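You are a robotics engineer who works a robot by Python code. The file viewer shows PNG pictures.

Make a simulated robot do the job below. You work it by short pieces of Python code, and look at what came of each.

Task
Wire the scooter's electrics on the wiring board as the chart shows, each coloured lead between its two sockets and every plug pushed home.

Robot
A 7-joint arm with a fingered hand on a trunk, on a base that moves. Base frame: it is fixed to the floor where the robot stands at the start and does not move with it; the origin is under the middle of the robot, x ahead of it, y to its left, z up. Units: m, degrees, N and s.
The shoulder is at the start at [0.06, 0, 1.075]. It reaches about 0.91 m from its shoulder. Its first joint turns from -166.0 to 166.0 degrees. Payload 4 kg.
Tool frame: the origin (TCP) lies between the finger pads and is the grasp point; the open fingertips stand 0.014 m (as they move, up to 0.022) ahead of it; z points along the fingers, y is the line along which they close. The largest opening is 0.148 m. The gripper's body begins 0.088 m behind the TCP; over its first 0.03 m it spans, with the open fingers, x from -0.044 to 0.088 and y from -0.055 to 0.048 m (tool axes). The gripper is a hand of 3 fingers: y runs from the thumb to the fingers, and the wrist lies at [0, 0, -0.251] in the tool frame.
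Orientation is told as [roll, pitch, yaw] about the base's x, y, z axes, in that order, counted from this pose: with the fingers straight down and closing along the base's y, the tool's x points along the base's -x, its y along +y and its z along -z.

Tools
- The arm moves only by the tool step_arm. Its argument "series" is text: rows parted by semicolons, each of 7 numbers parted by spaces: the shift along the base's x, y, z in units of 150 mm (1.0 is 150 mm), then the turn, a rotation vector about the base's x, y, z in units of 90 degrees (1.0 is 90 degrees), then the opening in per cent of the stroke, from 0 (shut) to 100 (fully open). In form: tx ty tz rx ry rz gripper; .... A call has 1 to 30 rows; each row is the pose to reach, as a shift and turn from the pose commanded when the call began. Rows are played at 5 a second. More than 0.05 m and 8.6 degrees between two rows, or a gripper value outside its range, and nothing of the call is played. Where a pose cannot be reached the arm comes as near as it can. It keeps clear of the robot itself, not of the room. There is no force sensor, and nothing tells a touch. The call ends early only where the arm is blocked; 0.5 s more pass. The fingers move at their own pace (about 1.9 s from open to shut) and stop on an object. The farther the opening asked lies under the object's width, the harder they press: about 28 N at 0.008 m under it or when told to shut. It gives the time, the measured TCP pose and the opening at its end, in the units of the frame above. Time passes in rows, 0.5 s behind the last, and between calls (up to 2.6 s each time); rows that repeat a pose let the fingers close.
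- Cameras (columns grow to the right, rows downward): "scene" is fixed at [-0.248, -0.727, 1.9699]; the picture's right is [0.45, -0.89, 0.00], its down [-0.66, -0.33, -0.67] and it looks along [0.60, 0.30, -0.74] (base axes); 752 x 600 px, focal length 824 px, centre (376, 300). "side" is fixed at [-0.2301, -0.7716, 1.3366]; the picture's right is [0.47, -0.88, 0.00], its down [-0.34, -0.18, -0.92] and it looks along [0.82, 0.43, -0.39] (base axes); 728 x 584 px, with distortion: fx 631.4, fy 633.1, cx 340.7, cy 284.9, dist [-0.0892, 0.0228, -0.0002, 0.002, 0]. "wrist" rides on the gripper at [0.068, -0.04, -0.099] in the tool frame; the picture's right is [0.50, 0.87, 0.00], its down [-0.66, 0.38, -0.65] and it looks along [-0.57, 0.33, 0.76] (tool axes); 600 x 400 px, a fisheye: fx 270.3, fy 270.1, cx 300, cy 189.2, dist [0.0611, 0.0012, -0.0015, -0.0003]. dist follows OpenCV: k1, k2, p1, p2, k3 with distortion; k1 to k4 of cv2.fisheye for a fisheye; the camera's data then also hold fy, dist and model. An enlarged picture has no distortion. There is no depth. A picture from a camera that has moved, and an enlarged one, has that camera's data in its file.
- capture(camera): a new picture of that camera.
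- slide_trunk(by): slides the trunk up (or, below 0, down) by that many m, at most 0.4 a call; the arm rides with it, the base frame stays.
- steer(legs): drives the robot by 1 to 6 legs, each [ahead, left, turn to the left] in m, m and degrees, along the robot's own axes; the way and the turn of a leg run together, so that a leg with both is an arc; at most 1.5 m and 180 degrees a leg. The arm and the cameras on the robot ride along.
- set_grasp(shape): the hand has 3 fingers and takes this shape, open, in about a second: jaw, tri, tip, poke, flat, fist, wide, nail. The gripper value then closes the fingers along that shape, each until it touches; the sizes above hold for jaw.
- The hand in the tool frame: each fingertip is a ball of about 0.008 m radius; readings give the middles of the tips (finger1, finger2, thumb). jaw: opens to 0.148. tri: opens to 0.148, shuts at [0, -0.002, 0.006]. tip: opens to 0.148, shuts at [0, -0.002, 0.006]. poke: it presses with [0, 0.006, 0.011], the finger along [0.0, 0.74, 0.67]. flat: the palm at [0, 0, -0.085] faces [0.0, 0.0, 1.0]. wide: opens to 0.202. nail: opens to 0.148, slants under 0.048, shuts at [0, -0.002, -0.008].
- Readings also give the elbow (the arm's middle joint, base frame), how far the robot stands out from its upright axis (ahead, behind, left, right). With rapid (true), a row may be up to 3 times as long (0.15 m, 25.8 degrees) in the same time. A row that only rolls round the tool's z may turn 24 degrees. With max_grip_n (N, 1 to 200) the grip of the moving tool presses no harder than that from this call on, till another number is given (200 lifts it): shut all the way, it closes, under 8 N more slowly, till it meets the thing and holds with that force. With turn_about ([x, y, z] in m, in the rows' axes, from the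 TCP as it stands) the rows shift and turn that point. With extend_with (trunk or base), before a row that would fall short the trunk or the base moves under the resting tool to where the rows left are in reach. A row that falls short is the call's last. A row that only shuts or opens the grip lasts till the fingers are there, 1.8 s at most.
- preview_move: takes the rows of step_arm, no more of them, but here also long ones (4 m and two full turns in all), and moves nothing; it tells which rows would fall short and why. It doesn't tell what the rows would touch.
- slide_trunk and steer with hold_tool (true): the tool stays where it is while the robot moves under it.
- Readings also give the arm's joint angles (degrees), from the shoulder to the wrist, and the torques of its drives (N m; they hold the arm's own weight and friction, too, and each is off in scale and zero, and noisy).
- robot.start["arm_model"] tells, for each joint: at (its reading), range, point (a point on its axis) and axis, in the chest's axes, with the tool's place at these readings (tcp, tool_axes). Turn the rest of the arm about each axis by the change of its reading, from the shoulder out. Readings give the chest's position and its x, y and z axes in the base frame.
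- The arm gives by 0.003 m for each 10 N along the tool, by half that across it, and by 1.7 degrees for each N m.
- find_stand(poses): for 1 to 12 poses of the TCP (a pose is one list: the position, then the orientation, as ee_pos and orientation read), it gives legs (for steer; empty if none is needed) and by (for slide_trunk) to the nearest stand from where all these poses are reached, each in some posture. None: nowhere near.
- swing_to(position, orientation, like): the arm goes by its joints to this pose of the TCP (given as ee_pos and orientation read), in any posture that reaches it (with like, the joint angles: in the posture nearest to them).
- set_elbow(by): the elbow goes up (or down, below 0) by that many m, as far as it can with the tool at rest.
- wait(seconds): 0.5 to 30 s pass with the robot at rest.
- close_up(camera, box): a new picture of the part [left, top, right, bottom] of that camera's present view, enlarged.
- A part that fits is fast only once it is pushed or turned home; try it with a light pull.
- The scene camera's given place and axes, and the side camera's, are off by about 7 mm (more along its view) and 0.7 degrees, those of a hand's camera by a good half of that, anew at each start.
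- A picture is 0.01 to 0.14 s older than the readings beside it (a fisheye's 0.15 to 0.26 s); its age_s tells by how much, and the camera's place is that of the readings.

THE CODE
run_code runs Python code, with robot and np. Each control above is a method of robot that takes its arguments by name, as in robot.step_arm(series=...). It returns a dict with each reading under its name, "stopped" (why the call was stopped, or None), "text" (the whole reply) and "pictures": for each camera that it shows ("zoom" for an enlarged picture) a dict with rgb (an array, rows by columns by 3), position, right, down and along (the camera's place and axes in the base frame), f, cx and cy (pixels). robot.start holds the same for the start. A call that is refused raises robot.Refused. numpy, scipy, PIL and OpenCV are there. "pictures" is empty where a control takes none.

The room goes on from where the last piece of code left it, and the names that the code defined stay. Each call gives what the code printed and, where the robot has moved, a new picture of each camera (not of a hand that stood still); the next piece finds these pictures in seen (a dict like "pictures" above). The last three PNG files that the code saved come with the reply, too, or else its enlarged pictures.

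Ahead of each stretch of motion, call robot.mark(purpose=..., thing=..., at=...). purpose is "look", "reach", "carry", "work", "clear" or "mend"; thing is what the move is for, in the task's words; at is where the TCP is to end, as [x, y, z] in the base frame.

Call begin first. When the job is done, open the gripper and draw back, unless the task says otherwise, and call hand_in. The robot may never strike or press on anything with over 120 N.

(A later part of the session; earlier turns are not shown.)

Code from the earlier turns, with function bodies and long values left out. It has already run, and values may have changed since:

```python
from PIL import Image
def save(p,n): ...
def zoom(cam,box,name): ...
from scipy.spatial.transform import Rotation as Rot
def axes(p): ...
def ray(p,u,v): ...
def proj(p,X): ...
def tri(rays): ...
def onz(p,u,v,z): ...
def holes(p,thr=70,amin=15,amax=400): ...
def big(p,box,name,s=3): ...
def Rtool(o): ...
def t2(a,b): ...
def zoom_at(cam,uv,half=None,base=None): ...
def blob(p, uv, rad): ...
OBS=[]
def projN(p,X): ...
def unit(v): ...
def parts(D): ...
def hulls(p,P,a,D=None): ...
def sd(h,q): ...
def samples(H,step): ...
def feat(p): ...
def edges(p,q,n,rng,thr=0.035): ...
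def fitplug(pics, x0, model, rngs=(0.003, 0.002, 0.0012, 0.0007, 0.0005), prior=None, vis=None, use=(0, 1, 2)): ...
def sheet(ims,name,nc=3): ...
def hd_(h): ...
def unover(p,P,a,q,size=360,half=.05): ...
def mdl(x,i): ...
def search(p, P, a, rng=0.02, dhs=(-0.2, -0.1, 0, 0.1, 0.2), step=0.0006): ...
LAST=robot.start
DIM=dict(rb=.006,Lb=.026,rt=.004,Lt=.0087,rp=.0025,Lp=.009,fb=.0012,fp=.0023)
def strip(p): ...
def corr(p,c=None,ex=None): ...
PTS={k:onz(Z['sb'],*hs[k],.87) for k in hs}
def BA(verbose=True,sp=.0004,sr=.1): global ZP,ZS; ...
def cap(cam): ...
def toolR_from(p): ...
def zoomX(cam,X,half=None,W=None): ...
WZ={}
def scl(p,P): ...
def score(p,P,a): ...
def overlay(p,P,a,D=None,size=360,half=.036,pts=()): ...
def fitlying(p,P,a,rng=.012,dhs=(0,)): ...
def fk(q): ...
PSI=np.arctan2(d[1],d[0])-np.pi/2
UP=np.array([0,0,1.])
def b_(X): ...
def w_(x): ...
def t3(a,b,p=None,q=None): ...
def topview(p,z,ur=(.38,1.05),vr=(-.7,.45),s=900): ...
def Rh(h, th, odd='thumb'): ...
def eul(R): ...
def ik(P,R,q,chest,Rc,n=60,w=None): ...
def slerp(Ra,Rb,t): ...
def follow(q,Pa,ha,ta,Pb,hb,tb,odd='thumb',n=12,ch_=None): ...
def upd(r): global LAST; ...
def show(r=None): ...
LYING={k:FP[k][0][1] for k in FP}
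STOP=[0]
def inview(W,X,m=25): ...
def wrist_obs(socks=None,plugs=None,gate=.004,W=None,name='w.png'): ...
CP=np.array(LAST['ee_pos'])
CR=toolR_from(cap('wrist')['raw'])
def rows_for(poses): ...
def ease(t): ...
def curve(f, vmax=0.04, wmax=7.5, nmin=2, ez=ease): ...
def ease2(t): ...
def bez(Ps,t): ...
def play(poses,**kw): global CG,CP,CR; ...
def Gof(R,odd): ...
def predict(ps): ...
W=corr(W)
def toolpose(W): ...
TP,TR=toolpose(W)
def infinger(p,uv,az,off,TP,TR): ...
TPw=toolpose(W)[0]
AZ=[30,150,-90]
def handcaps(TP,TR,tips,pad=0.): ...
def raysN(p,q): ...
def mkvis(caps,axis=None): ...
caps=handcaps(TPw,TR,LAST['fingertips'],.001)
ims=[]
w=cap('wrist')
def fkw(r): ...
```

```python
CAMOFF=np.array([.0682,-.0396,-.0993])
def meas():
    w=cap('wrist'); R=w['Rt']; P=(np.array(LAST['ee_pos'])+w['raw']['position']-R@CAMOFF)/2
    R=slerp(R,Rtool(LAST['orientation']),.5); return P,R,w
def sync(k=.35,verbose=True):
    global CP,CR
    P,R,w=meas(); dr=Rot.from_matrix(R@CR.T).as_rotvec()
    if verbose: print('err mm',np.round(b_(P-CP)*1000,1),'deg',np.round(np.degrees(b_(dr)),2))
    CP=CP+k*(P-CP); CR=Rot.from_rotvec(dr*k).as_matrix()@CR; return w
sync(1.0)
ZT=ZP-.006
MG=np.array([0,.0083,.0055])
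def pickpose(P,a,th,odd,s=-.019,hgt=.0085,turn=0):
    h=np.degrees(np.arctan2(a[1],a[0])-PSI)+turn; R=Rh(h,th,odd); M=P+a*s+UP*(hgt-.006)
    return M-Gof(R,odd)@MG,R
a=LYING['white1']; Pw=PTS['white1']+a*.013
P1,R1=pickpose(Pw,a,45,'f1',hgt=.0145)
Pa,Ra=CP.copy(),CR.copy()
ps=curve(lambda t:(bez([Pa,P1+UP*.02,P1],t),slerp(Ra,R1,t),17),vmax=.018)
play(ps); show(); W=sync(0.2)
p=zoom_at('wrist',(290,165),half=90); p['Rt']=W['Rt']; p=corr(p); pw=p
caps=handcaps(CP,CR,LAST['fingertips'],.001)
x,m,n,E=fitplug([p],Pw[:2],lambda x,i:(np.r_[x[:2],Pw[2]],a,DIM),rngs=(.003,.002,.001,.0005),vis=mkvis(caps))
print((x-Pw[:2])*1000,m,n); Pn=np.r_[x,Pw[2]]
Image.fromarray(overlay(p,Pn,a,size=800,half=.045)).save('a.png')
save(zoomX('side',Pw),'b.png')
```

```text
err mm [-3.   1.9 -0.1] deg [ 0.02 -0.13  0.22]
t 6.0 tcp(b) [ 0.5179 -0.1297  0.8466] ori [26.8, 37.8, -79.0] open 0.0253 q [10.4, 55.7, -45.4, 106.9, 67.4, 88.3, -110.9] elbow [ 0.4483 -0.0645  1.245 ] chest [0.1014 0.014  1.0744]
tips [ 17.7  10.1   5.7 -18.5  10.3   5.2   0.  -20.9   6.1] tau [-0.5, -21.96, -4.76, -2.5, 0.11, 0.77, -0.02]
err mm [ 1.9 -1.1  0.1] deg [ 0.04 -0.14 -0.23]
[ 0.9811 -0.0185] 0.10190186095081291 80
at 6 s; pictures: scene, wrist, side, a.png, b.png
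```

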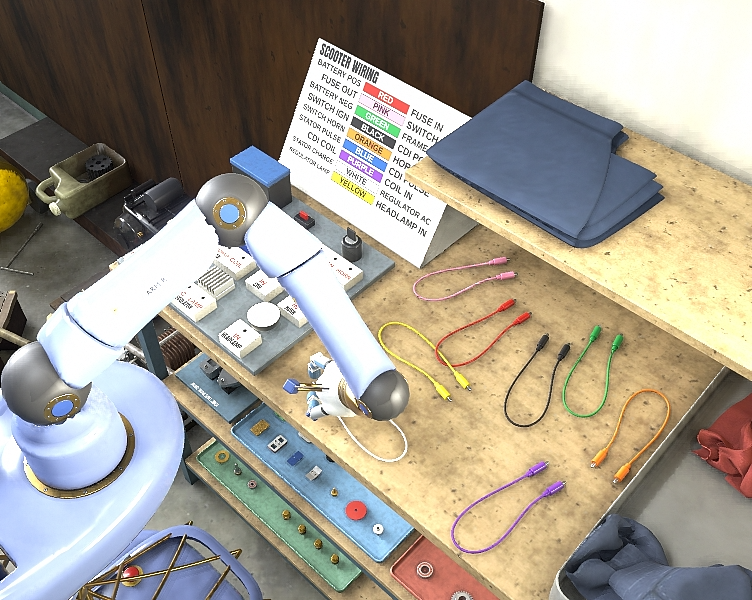

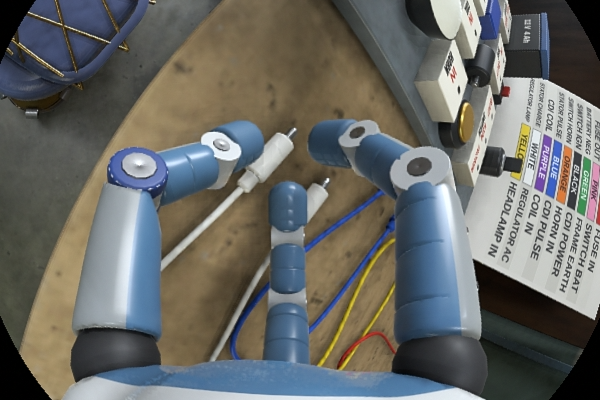

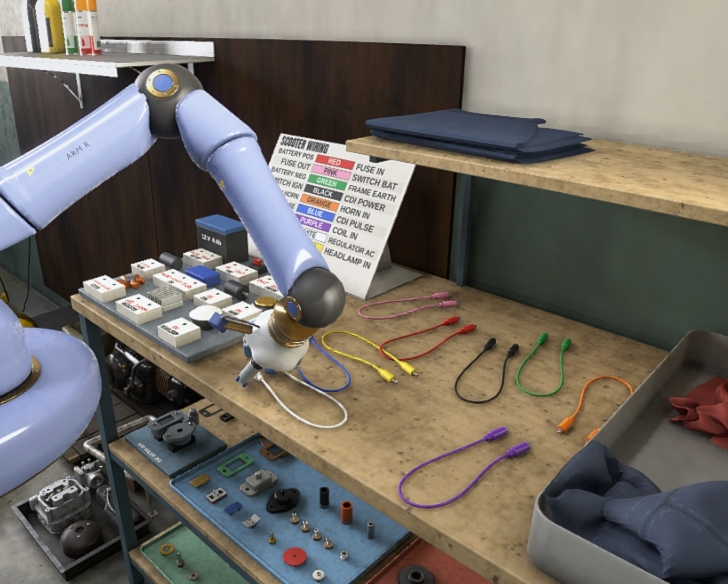

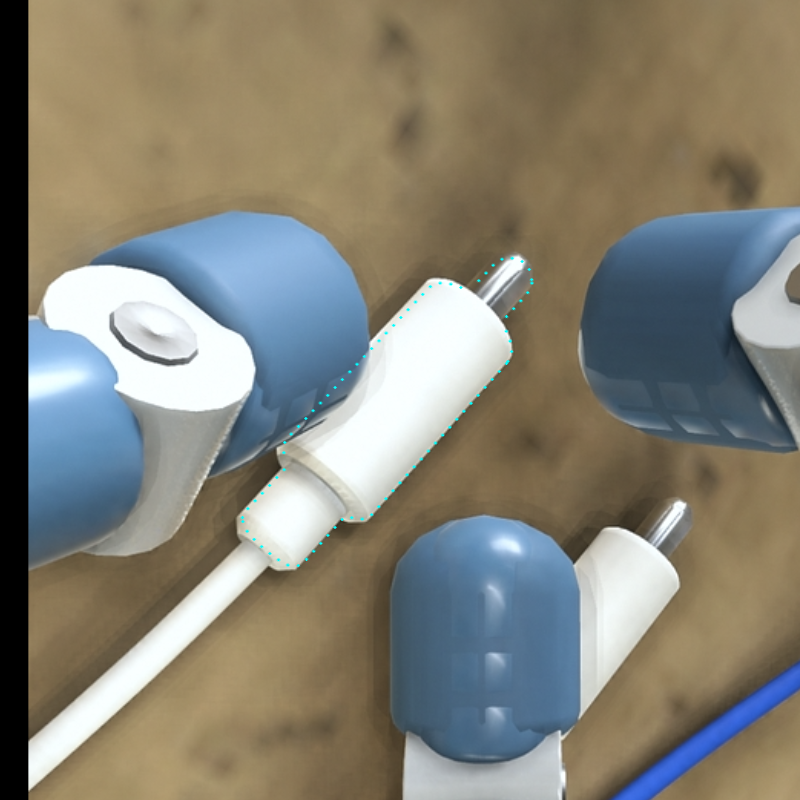

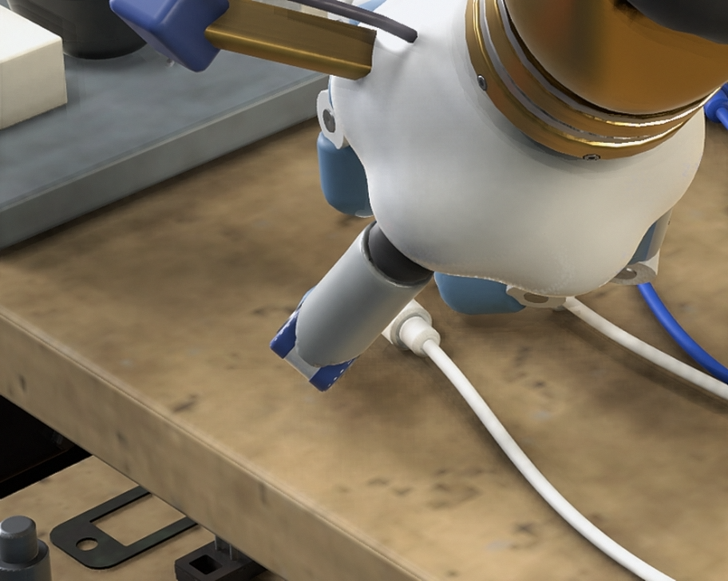

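```python
STOP[0]+=1
OBS.append(dict(cam='wrist',p=strip(pw),uv=projN(pw,Pn-a*.013)[0],id='white1',sig=1.5,stop=STOP[0])); STOP[0]-=1
wrist_obs(socks=['HORNIN','SHORN','SIGN'],plugs=[],W=W); BA()
ZT=ZP-.006
W=corr(W); pw=corr(pw)
Pn=onz(pw,*OBS[[i for i,o in enumerate(OBS) if o['id']=='white1'][-1]]['uv'],ZP)+a*.013
def campose(W): return W['raw']['position']-W['Rt']@CAMOFF,W['Rt']
TPc,TRc=campose(W); G=Gof(TRc,'f1')
print('plug front in G',G.T@(Pn-TPc)*1000,G.T@a)
tips=np.array(LAST['fingertips']); print('tip heights',((TPc+tips@TRc.T)[:,2]-ZT)*1000)
P1,R1=pickpose(Pn,a,45,'f1',hgt=.0115); d=P1-TPc; print(b_(d)*1000)
play([(CP+d*.6,CR,17),(CP+d,CR,17)]); show(); W=sync(0)
TPc,TRc=campose(W); tips=np.array(LAST['fingertips']); print('tip heights',((TPc+tips@TRc.T)[:,2]-ZT)*1000)
```

```text
HORNIN 1.9 ok; SHORN 2.0 ok; SIGN 2.0 ok; 
scene [12.5713  6.8182 -8.9019] [ 0.0351 -0.071   0.0122] sd [2.3133 1.9449 2.7915] rms 0.2726255435731549
side [-9.2483 -2.4966  6.5936] [-0.3635 -0.0937 -0.402 ] sd [1.5312 1.4652 1.974 ] rms 0.3268989242474563
wrist [ 0.674   6.2344 -1.8069] [-0.4532  0.0333 -0.112 ] sd [1.2003 0.7961 1.957 ] rms 0.5304490401363812
ZS 0.8626393325144867 ZP 0.8303817545743962 sd AC [1.841  0.9943 2.02  ]
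0 [-0.0413  0.1158 -0.0423] [ 0.0553  0.0552 -0.0255]
1 [-0.1452 -0.0838  0.1782] [ 0.0467 -0.0828 -0.0047]
2 [ 0.1463 -0.074   0.3137] [ 0.0088 -0.0182  0.1374]
3 [ 0.0189  0.0143 -0.4348] [-0.02    0.0466 -0.0574]
plug front in G [-1.0047  0.6184 25.6845] [-0.003  -0.7072  0.707 ]
tip heights [34.9799 13.2853 12.8536]
[-0.7357  0.8794 -3.3449]
t 6.7 tcp(b) [ 0.5157 -0.1284  0.8442] ori [26.8, 37.6, -79.0] open 0.0253 q [10.6, 56.0, -45.2, 107.1, 67.6, 88.0, -111.3] elbow [ 0.4448 -0.0661  1.2407] chest [0.1014 0.014  1.0744]
tips [ 17.7  10.1   5.7 -18.5  10.3   5.2   0.  -20.9   6.1] tau [0.16, -20.78, -4.12, -2.77, 0.21, 0.77, -0.06]
err mm [ 0.4 -0.8 -0.3] deg [-0.06 -0.19 -0.24]
tip heights [29.8657  8.1914  7.7179]
at 7 s; pictures: scene, wrist, side, 151_zoom.png, 152_zoom.png, 153_zoom.png
```

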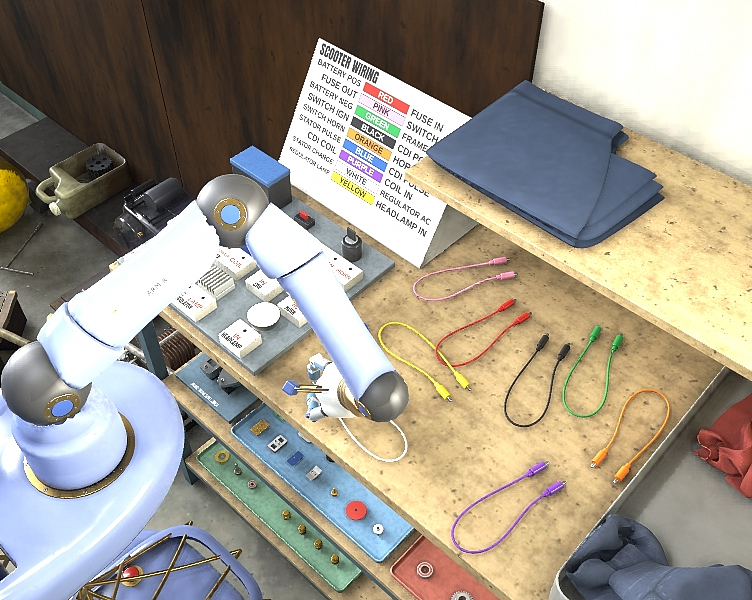

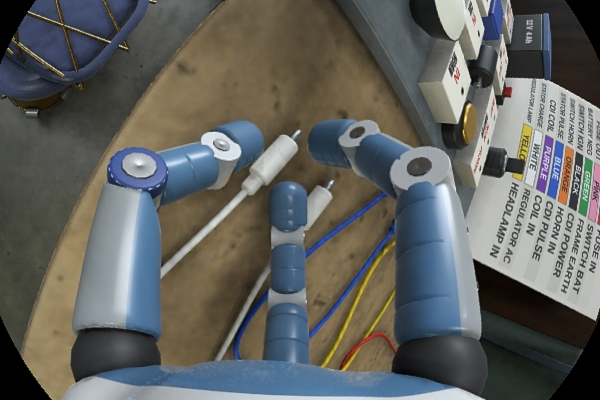

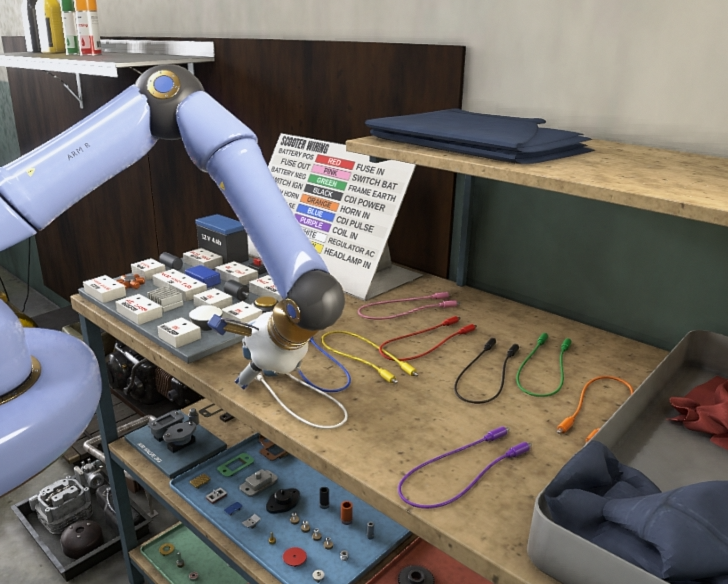

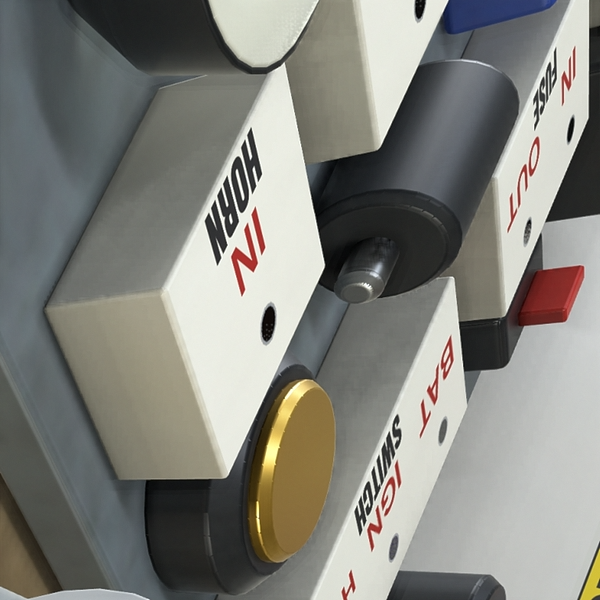

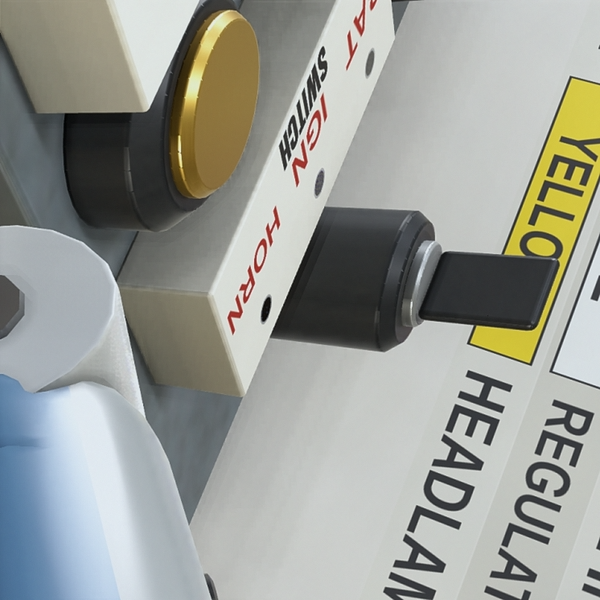

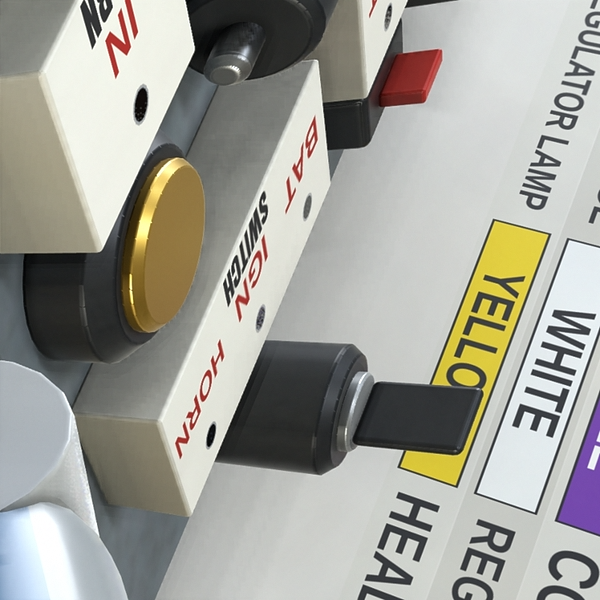

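```python
def plugG(P,a,odd,W=None,half=70,name=None,free=False):
    # fit a lying plug in the wrist view; result in the grasp frame
    W=W or cap('wrist'); TP,TR=campose(W); p=zoomX('wrist',P-a*.013,half=half,W=W)
    vis=mkvis(handcaps(TP,TR,LAST['fingertips'],.0005))
    x,m,n,E=fitplug([p],np.r_[P,np.arctan2(a[1],a[0])],lambda x,i:(x[:3],hd_(x[3]),DIM),rngs=(.003,.002,.001,.0005),vis=vis,prior=lambda x:np.repeat((x[2:3]-P[2])*(1 if free else 300),1 if free else 50))
    G=Gof(TR,odd); print('G',G.T@(x[:3]-TP)*1000,G.T@hd_(x[3]),'z',round((x[2]-ZP)*1000,1),round(m,2),n)
    if name: Image.fromarray(overlay(p,x[:3],hd_(x[3]),size=700,half=.04)).save(name)
    return x[:3],hd_(x[3]),TP,TR
plugG(Pn,a,'f1',free=True)
play([(CP-UP*.002,CR,17)]); show(); W=sync(0)
plugG(Pn,a,'f1',W,free=True,name='a.png')
```

```text
G [-1.6212 -2.5122 20.4646] [-0.006  -0.7072  0.707 ] z 0.8 0.07 98
t 7.3 tcp(b) [ 0.5168 -0.1289  0.8421] ori [26.8, 37.6, -79.0] open 0.0253 q [10.7, 56.3, -45.0, 107.0, 67.8, 87.9, -111.4] elbow [ 0.4428 -0.0663  1.2419] chest [0.1014 0.014  1.0743]
tips [ 17.7  10.1   5.7 -18.5  10.3   5.2   0.  -20.9   6.1] tau [0.17, -21.24, -4.36, -2.61, 0.15, 0.84, -0.02]
err mm [ 1.9 -1.1 -0.5] deg [-0.03 -0.16 -0.23]
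G [-1.7903 -3.4962 19.5263] [-0.0056 -0.7067  0.7075] z 0.0 0.08 97
at 7 s; pictures: scene, wrist, side, a.png
```

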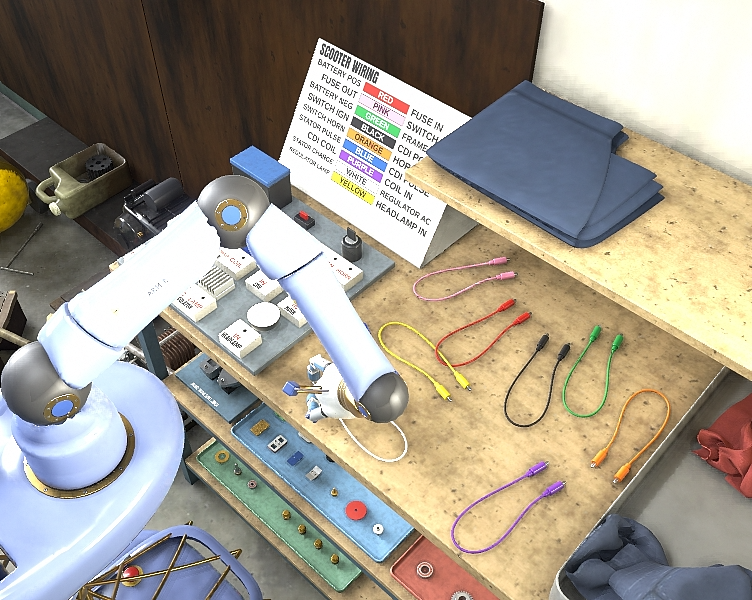

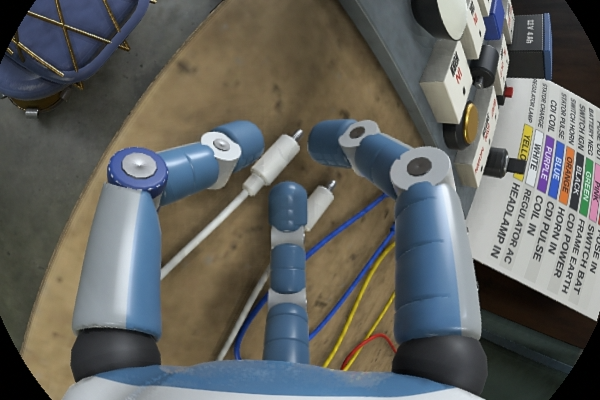

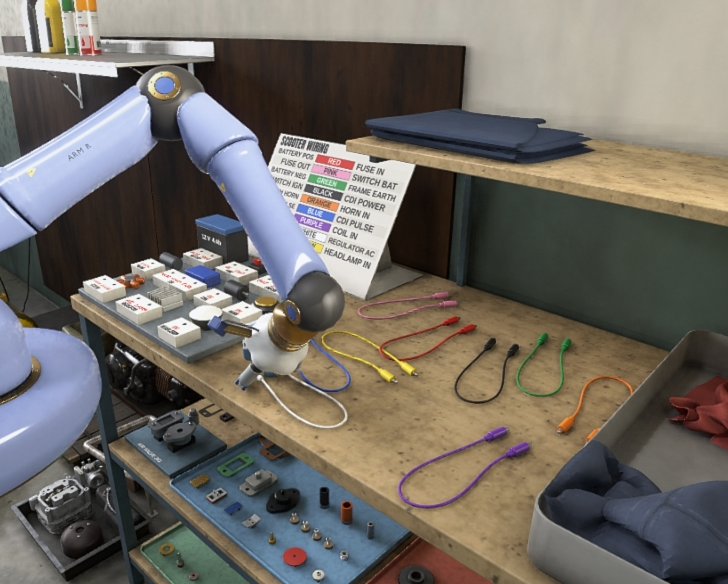

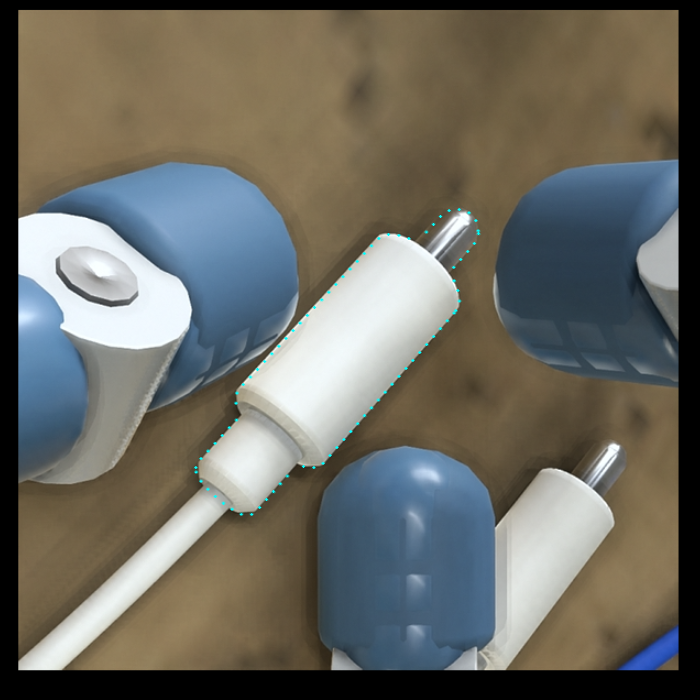

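```python
G=Gof(CR,'f1')
play([(CP-UP*.0018-G[:,0]*.0012,CR,17)]); show(); W=sync(0)
plugG(Pn,a,'f1',W,free=True,name='a.png')
save(zoomX('side',Pn-a*.02),'b.png')
```

```text
t 8.0 tcp(b) [ 0.5138 -0.1282  0.8399] ori [26.8, 37.7, -79.0] open 0.0253 q [10.7, 56.4, -44.9, 107.1, 67.8, 87.7, -111.5] elbow [ 0.4467 -0.0669  1.2401] chest [0.1011 0.014  1.0744]
tips [ 17.7  10.1   5.7 -18.5  10.3   5.2  -0.3 -19.4   6.3] tau [0.21, -19.83, -4.13, -2.79, 0.23, 0.26, -0.06]
err mm [ 0.4 -0.5 -0.2] deg [ 0.04 -0.13 -0.2 ]
G [-1.1186 -4.4834 18.    ] [-0.0067 -0.7059  0.7083] z 1.0 0.07 87
at 8 s; pictures: scene, wrist, side, a.png, b.png
```

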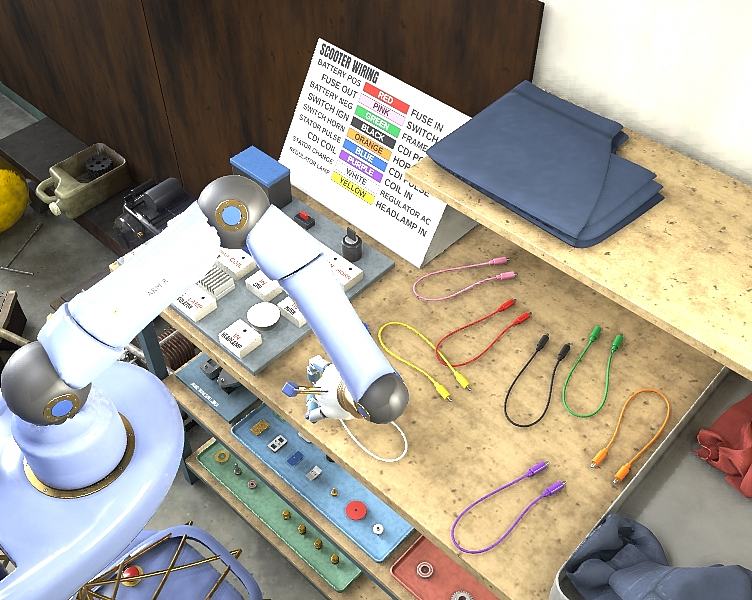

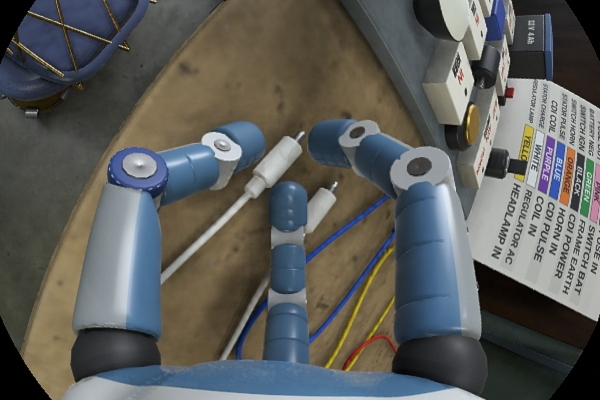

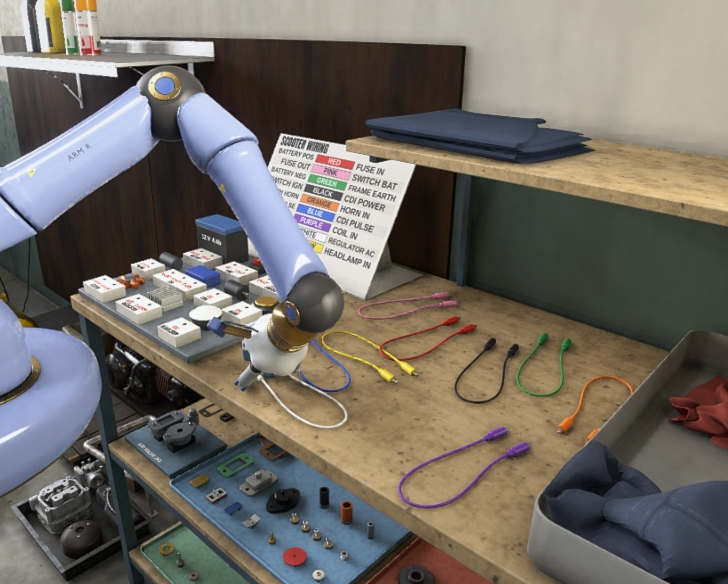

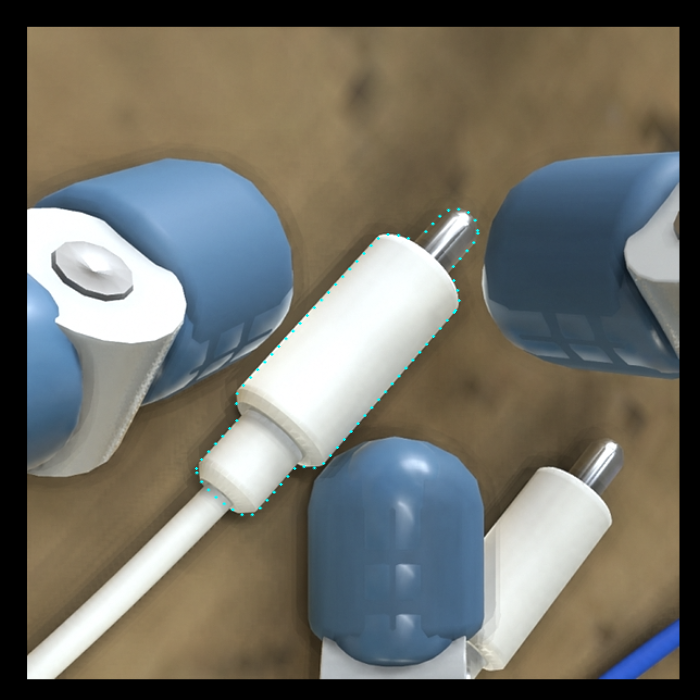

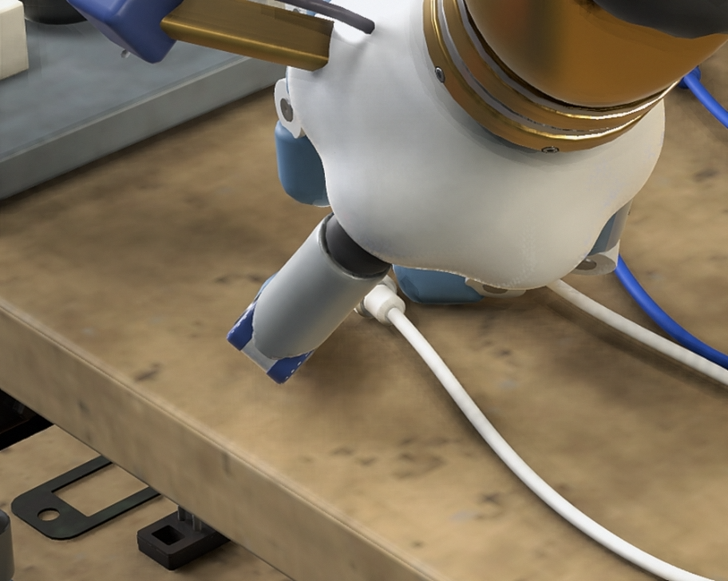

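```python
P0=CP-UP*.001
play([(P0,CR,17),(P0,CR,0),(P0,CR,0)]); show(); W=sync(0)
plugG(Pn,a,'f1',W,free=True,name='a.png')
save(zoomX('side',Pn-a*.02),'b.png')
```

```text
t 9.6 tcp(b) [ 0.5142 -0.128   0.8395] ori [27.0, 37.7, -78.9] open 0.0098 q [10.8, 56.4, -44.8, 107.1, 67.9, 87.7, -111.7] elbow [ 0.4467 -0.0669  1.2401] chest [0.1012 0.0141 1.0745]
tips [ 1.7  2.   2.9 -8.7  5.7  3.6 -0.1 -8.2  3.2] tau [0.57, -19.32, -4.61, -2.41, -0.08, -0.01, -0.05]
err mm [ 0.7 -0.4  0.5] deg [ 0.1  -0.25 -0.21]
G [-2.3117 -6.0915 17.6052] [-0.0146 -0.7052  0.7089] z 2.1 0.02 29
at 10 s; pictures: scene, wrist, side, a.png, b.png
```

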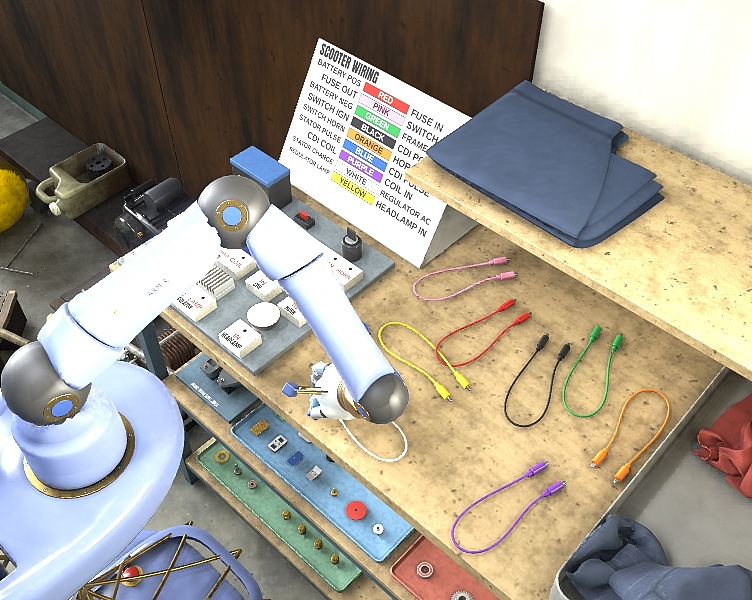

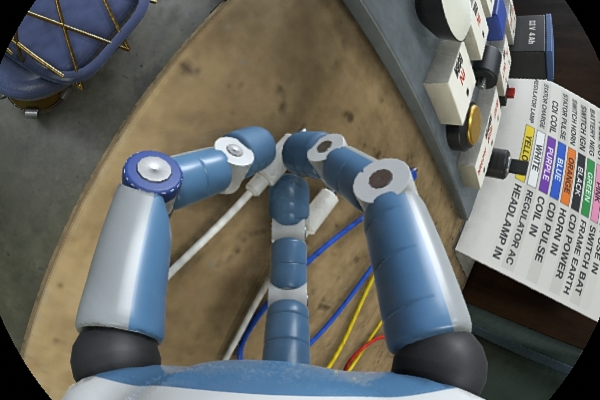

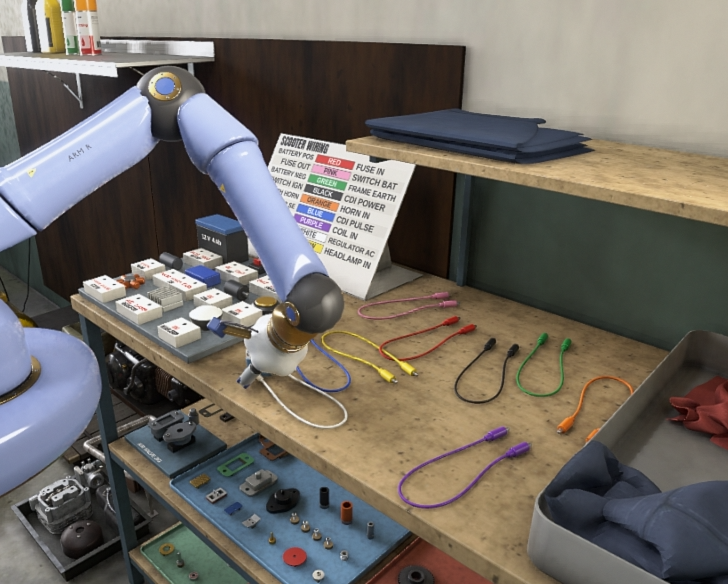

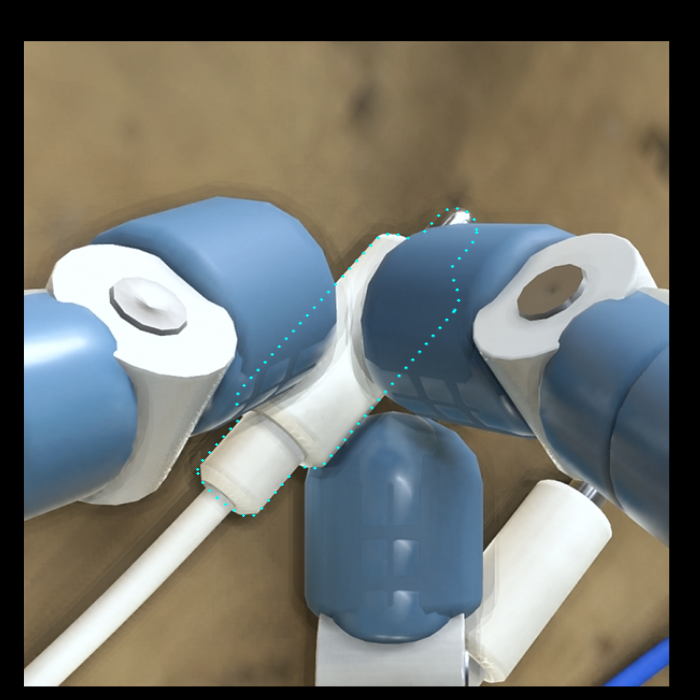

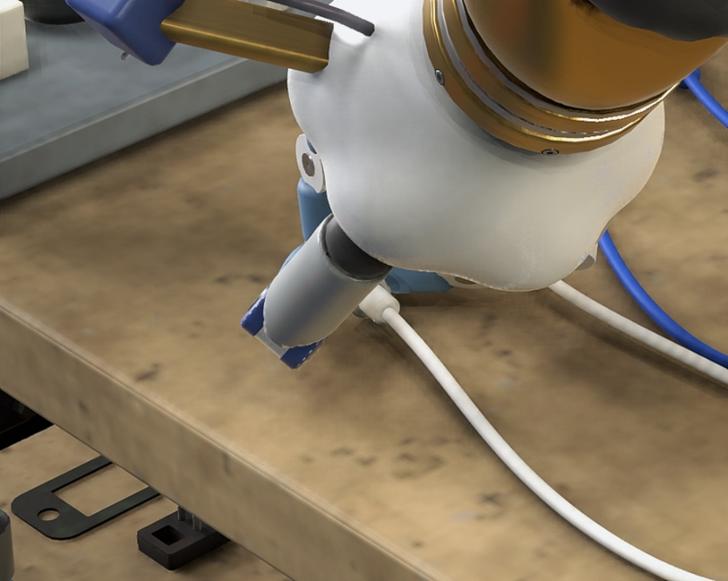

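```python
robot.mark(purpose='carry',thing='white lead plug',at=[float(x) for x in PTS['AC']+UP*.03])
P0=CP.copy()
play([(P0+UP*z,CR,0) for z in (.003,.009,.018,.03,.042,.05)]); show(); W=sync(0.2)
p=zoom_at('wrist',(280,160),half=70); save(p,'a.png')
save(zoomX('side',CP),'b.png'); save(zoomX('scene',CP),'c.png')
```

```text
t 11.3 tcp(b) [ 0.5152 -0.1283  0.8907] ori [26.7, 37.7, -79.0] open 0.0001 q [8.3, 50.1, -48.6, 108.2, 64.1, 90.6, -107.8] elbow [ 0.4272 -0.0518  1.2732] chest [0.1014 0.014  1.0741]
tips [ 5.6  4.4  6.6 -8.1  3.7  8.1 -0.6 -8.2  6.8] tau [0.35, -19.73, -4.1, -3.13, 0.16, 0.93, -0.05]
err mm [ 1.8 -0.1  1.1] deg [-0.01 -0.15 -0.23]
at 11 s; pictures: scene, wrist, side, a.png, b.png, c.png
```

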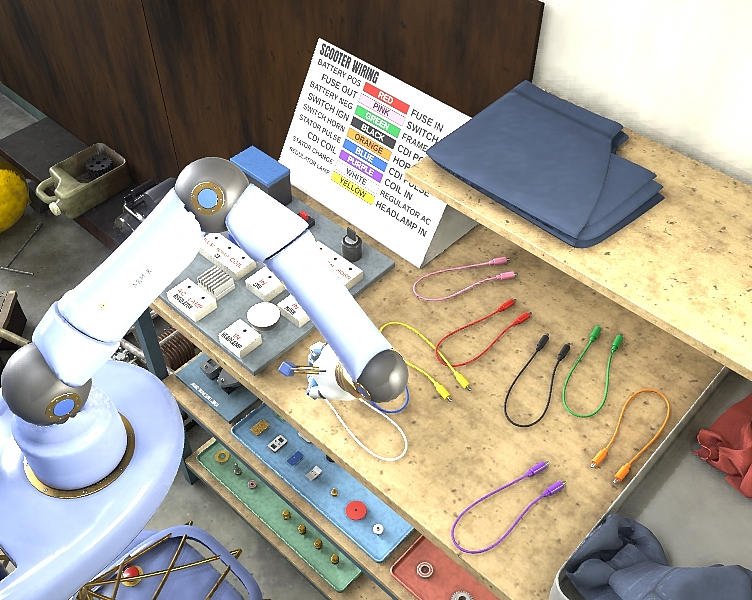

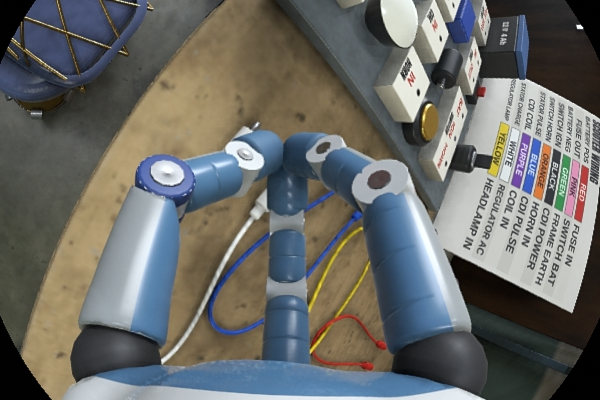

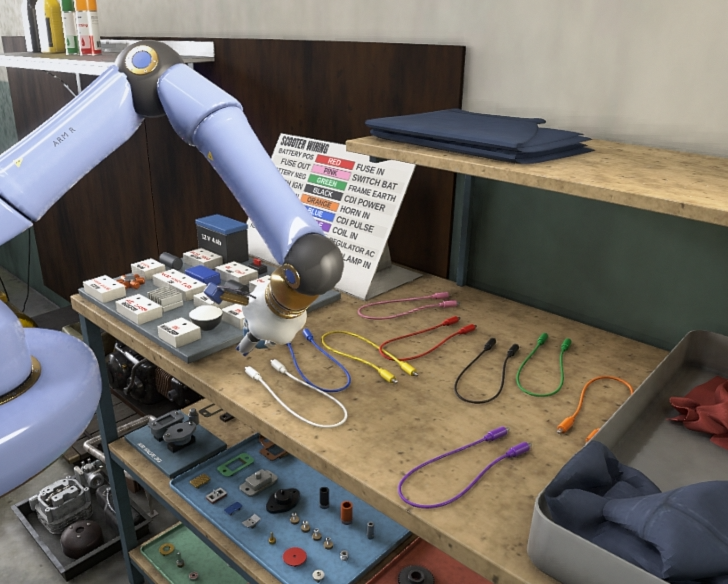

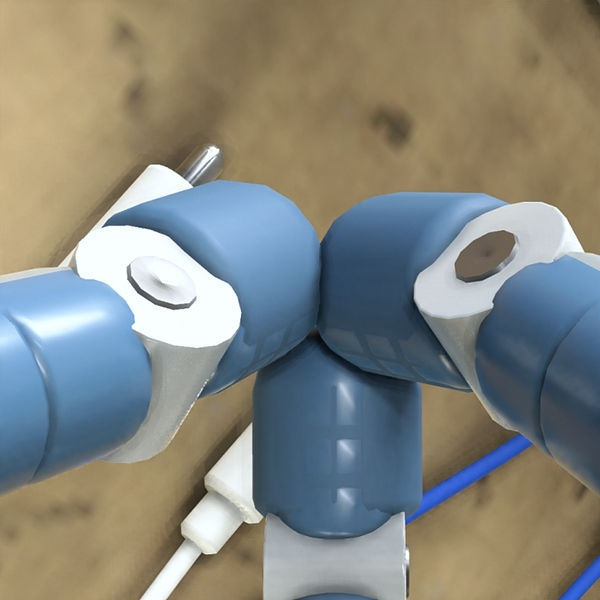

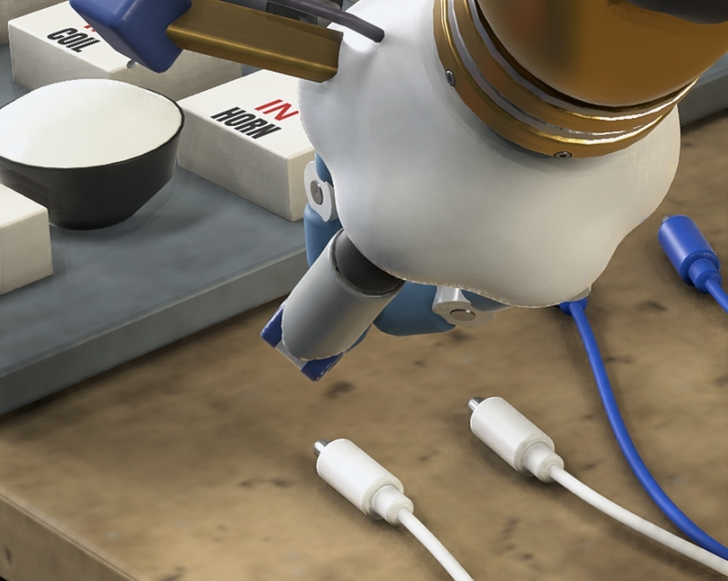

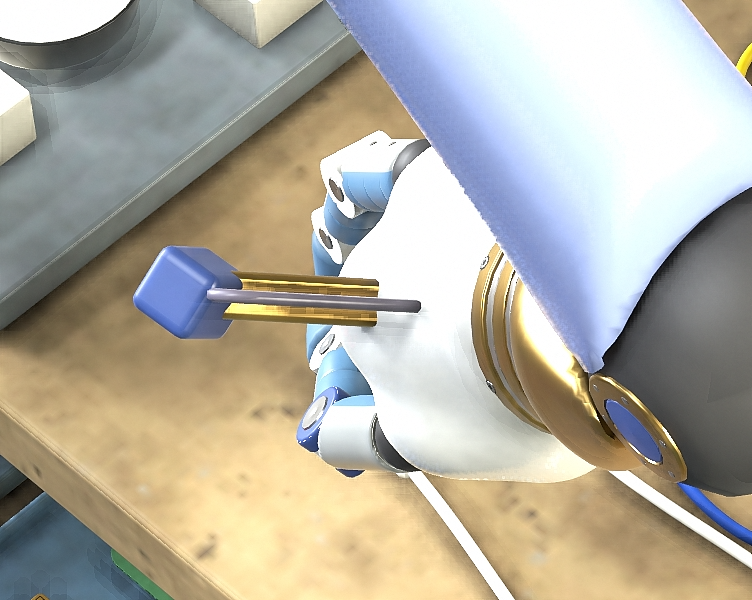

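```python
JAWSHUT=(cap('wrist'),LAST)
robot.mark(purpose='mend',thing='white lead plug',at=[float(x) for x in PTS['white1']])
r=upd(robot.set_grasp(shape='nail')); show(); CG=100
for k in ('white1','white2'):
    p=zoomX('side',PTS[k]); P,a1,m,n=fitlying(p,PTS[k]+LYING[k]*.013,LYING[k],.004,dhs=(-.1,0,.1)); print(k,b_(P-a1*.013-PTS[k])*1000,np.degrees(np.arctan2(a1[1],a1[0])-PSI),m,n)
Pw=PTS['white1']+a*.013
P1,R1=pickpose(Pw,a,25,'f1',hgt=.030)
Pa,Ra=CP.copy(),CR.copy()
ps=curve(lambda t:(Pa+(P1-Pa)*t*t,slerp(Ra,R1,t),17),vmax=.012,wmax=4,nmin=8)
play(ps); show(); W=sync(.3)
p=zoom_at('wrist',(290,175),half=100); save(p,'a.png')
save(zoomX('side',CP),'b.png'); save(zoomX('scene',CP),'c.png')
```

```text
t 12.2 tcp(b) [ 0.5152 -0.1286  0.8904] ori [26.9, 37.5, -79.1] open 0.1391 q [8.3, 50.2, -48.6, 108.2, 64.0, 90.6, -107.8] elbow [ 0.4245 -0.0536  1.2735] chest [0.1014 0.014  1.0741]
tips [ 68.   38.8   7.9 -66.8  38.6   8.2   0.3 -77.8   7.7] tau [-0.05, -20.47, -4.58, -2.86, 0.21, 0.83, -0.04]
white1 [-2.2773  4.5024  0.    ] 80.97410371173699 0.11274764380107694 89
white2 [0.4484 0.355  0.    ] 78.2523537483836 0.19625332169367693 88
t 14.4 tcp(b) [ 0.5159 -0.126   0.8632] ori [13.2, 21.2, -85.9] open 0.0437 q [-7.5, 47.1, -56.0, 115.8, 64.0, 71.8, -103.1] elbow [0.4237 0.0197 1.2899] chest [0.1014 0.0139 1.0744]
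tips [ 19.5  10.7  -6.9 -19.7  10.3  -7.8  -0.1 -29.8  -7. ] tau [-0.12, -18.93, -5.06, -2.87, 0.09, 0.55, -0.04]
err mm [0.1 0.1 0.2] deg [-0.19 -0.11 -0.36]
at 15 s; pictures: scene, wrist, side, a.png, b.png, c.png
```

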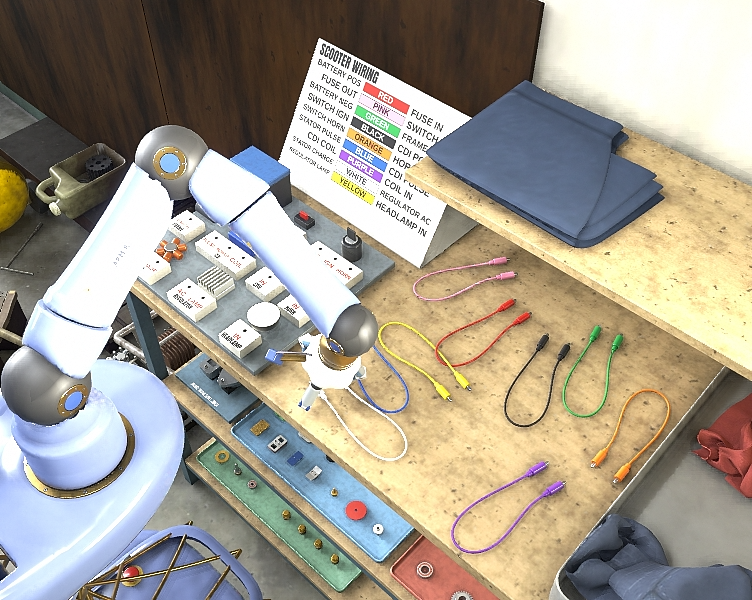

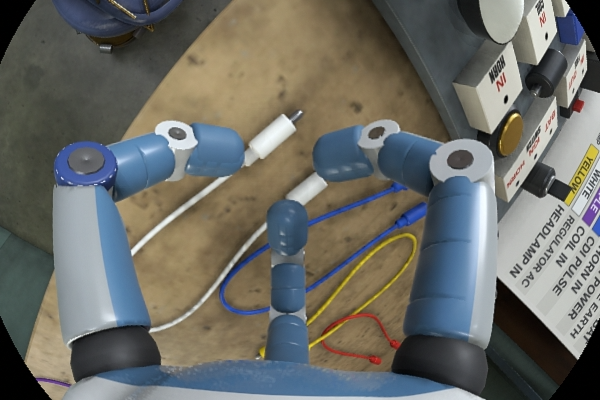

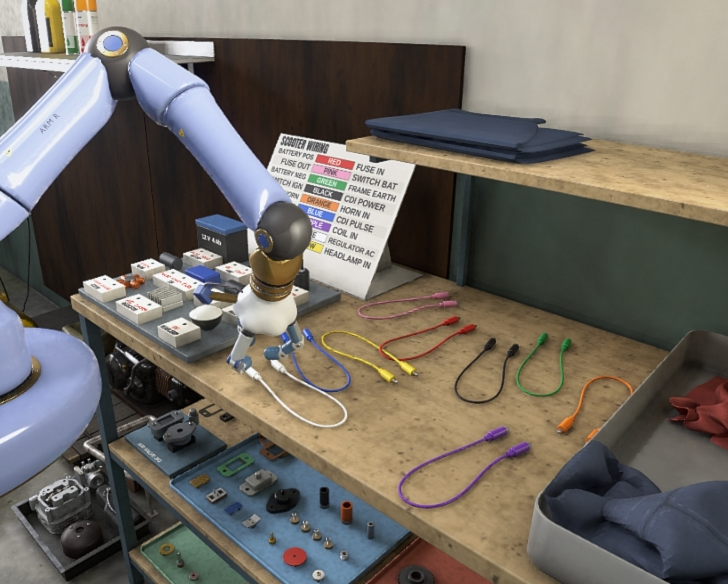

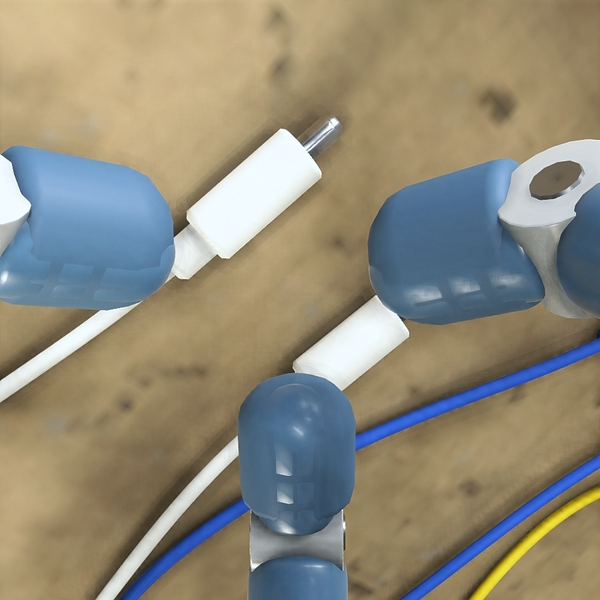

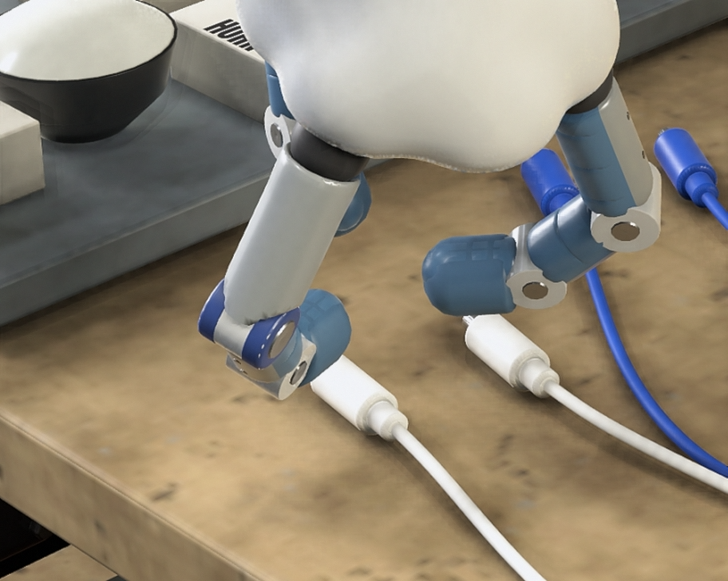

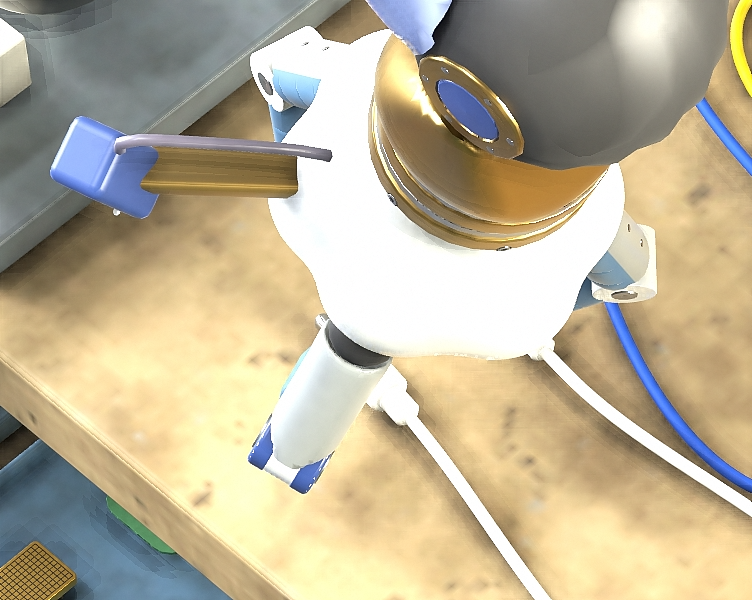

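```python
NAIL1=(cap('wrist'),LAST,zoomX('side',CP),zoomX('scene',CP))
p=NAIL1[2]; big(p,(380,150,700,380),'a.png',3)
p=zoom_at('wrist',(225,150),half=50); save(p,'b.png')
p=zoom_at('wrist',(335,155),half=50); save(p,'c.png')
print(LAST['text'])
```

```text
time_s: 14.4
ee_pos: [0.4614, -0.2629, 0.8632]
orientation: [13.2, 21.2, -85.9]
opening: 0.0437
shape: nail
fingertips: [[0.0195, 0.0107, -0.0069], [-0.0197, 0.0103, -0.0078], [-0.0001, -0.0298, -0.007]]
joint angles: [-7.5, 47.1, -56.0, 115.8, 64.0, 71.8, -103.1]
joint torques: [-0.12, -18.93, -5.06, -2.87, 0.09, 0.55, -0.04]
elbow: [0.4128, -0.0975, 1.2899]
joints allow a turn about the tool's z of: [280.0, -170.0]
trunk travel left (down, up): [-0.51, 0.08]
robot x, y, heading: [0.0992, -0.0143, -16.0]
stands out: [0.475, 0.349, 0.33, 0.301]
chest position: [0.1013, -0.0145, 1.0744]
chest axes: [[0.9615, -0.2748, -0.0001], [0.2748, 0.9615, 0.0001], [0.0001, -0.0001, 1.0]]
at 15 s; pictures: a.png, b.png, c.png
```

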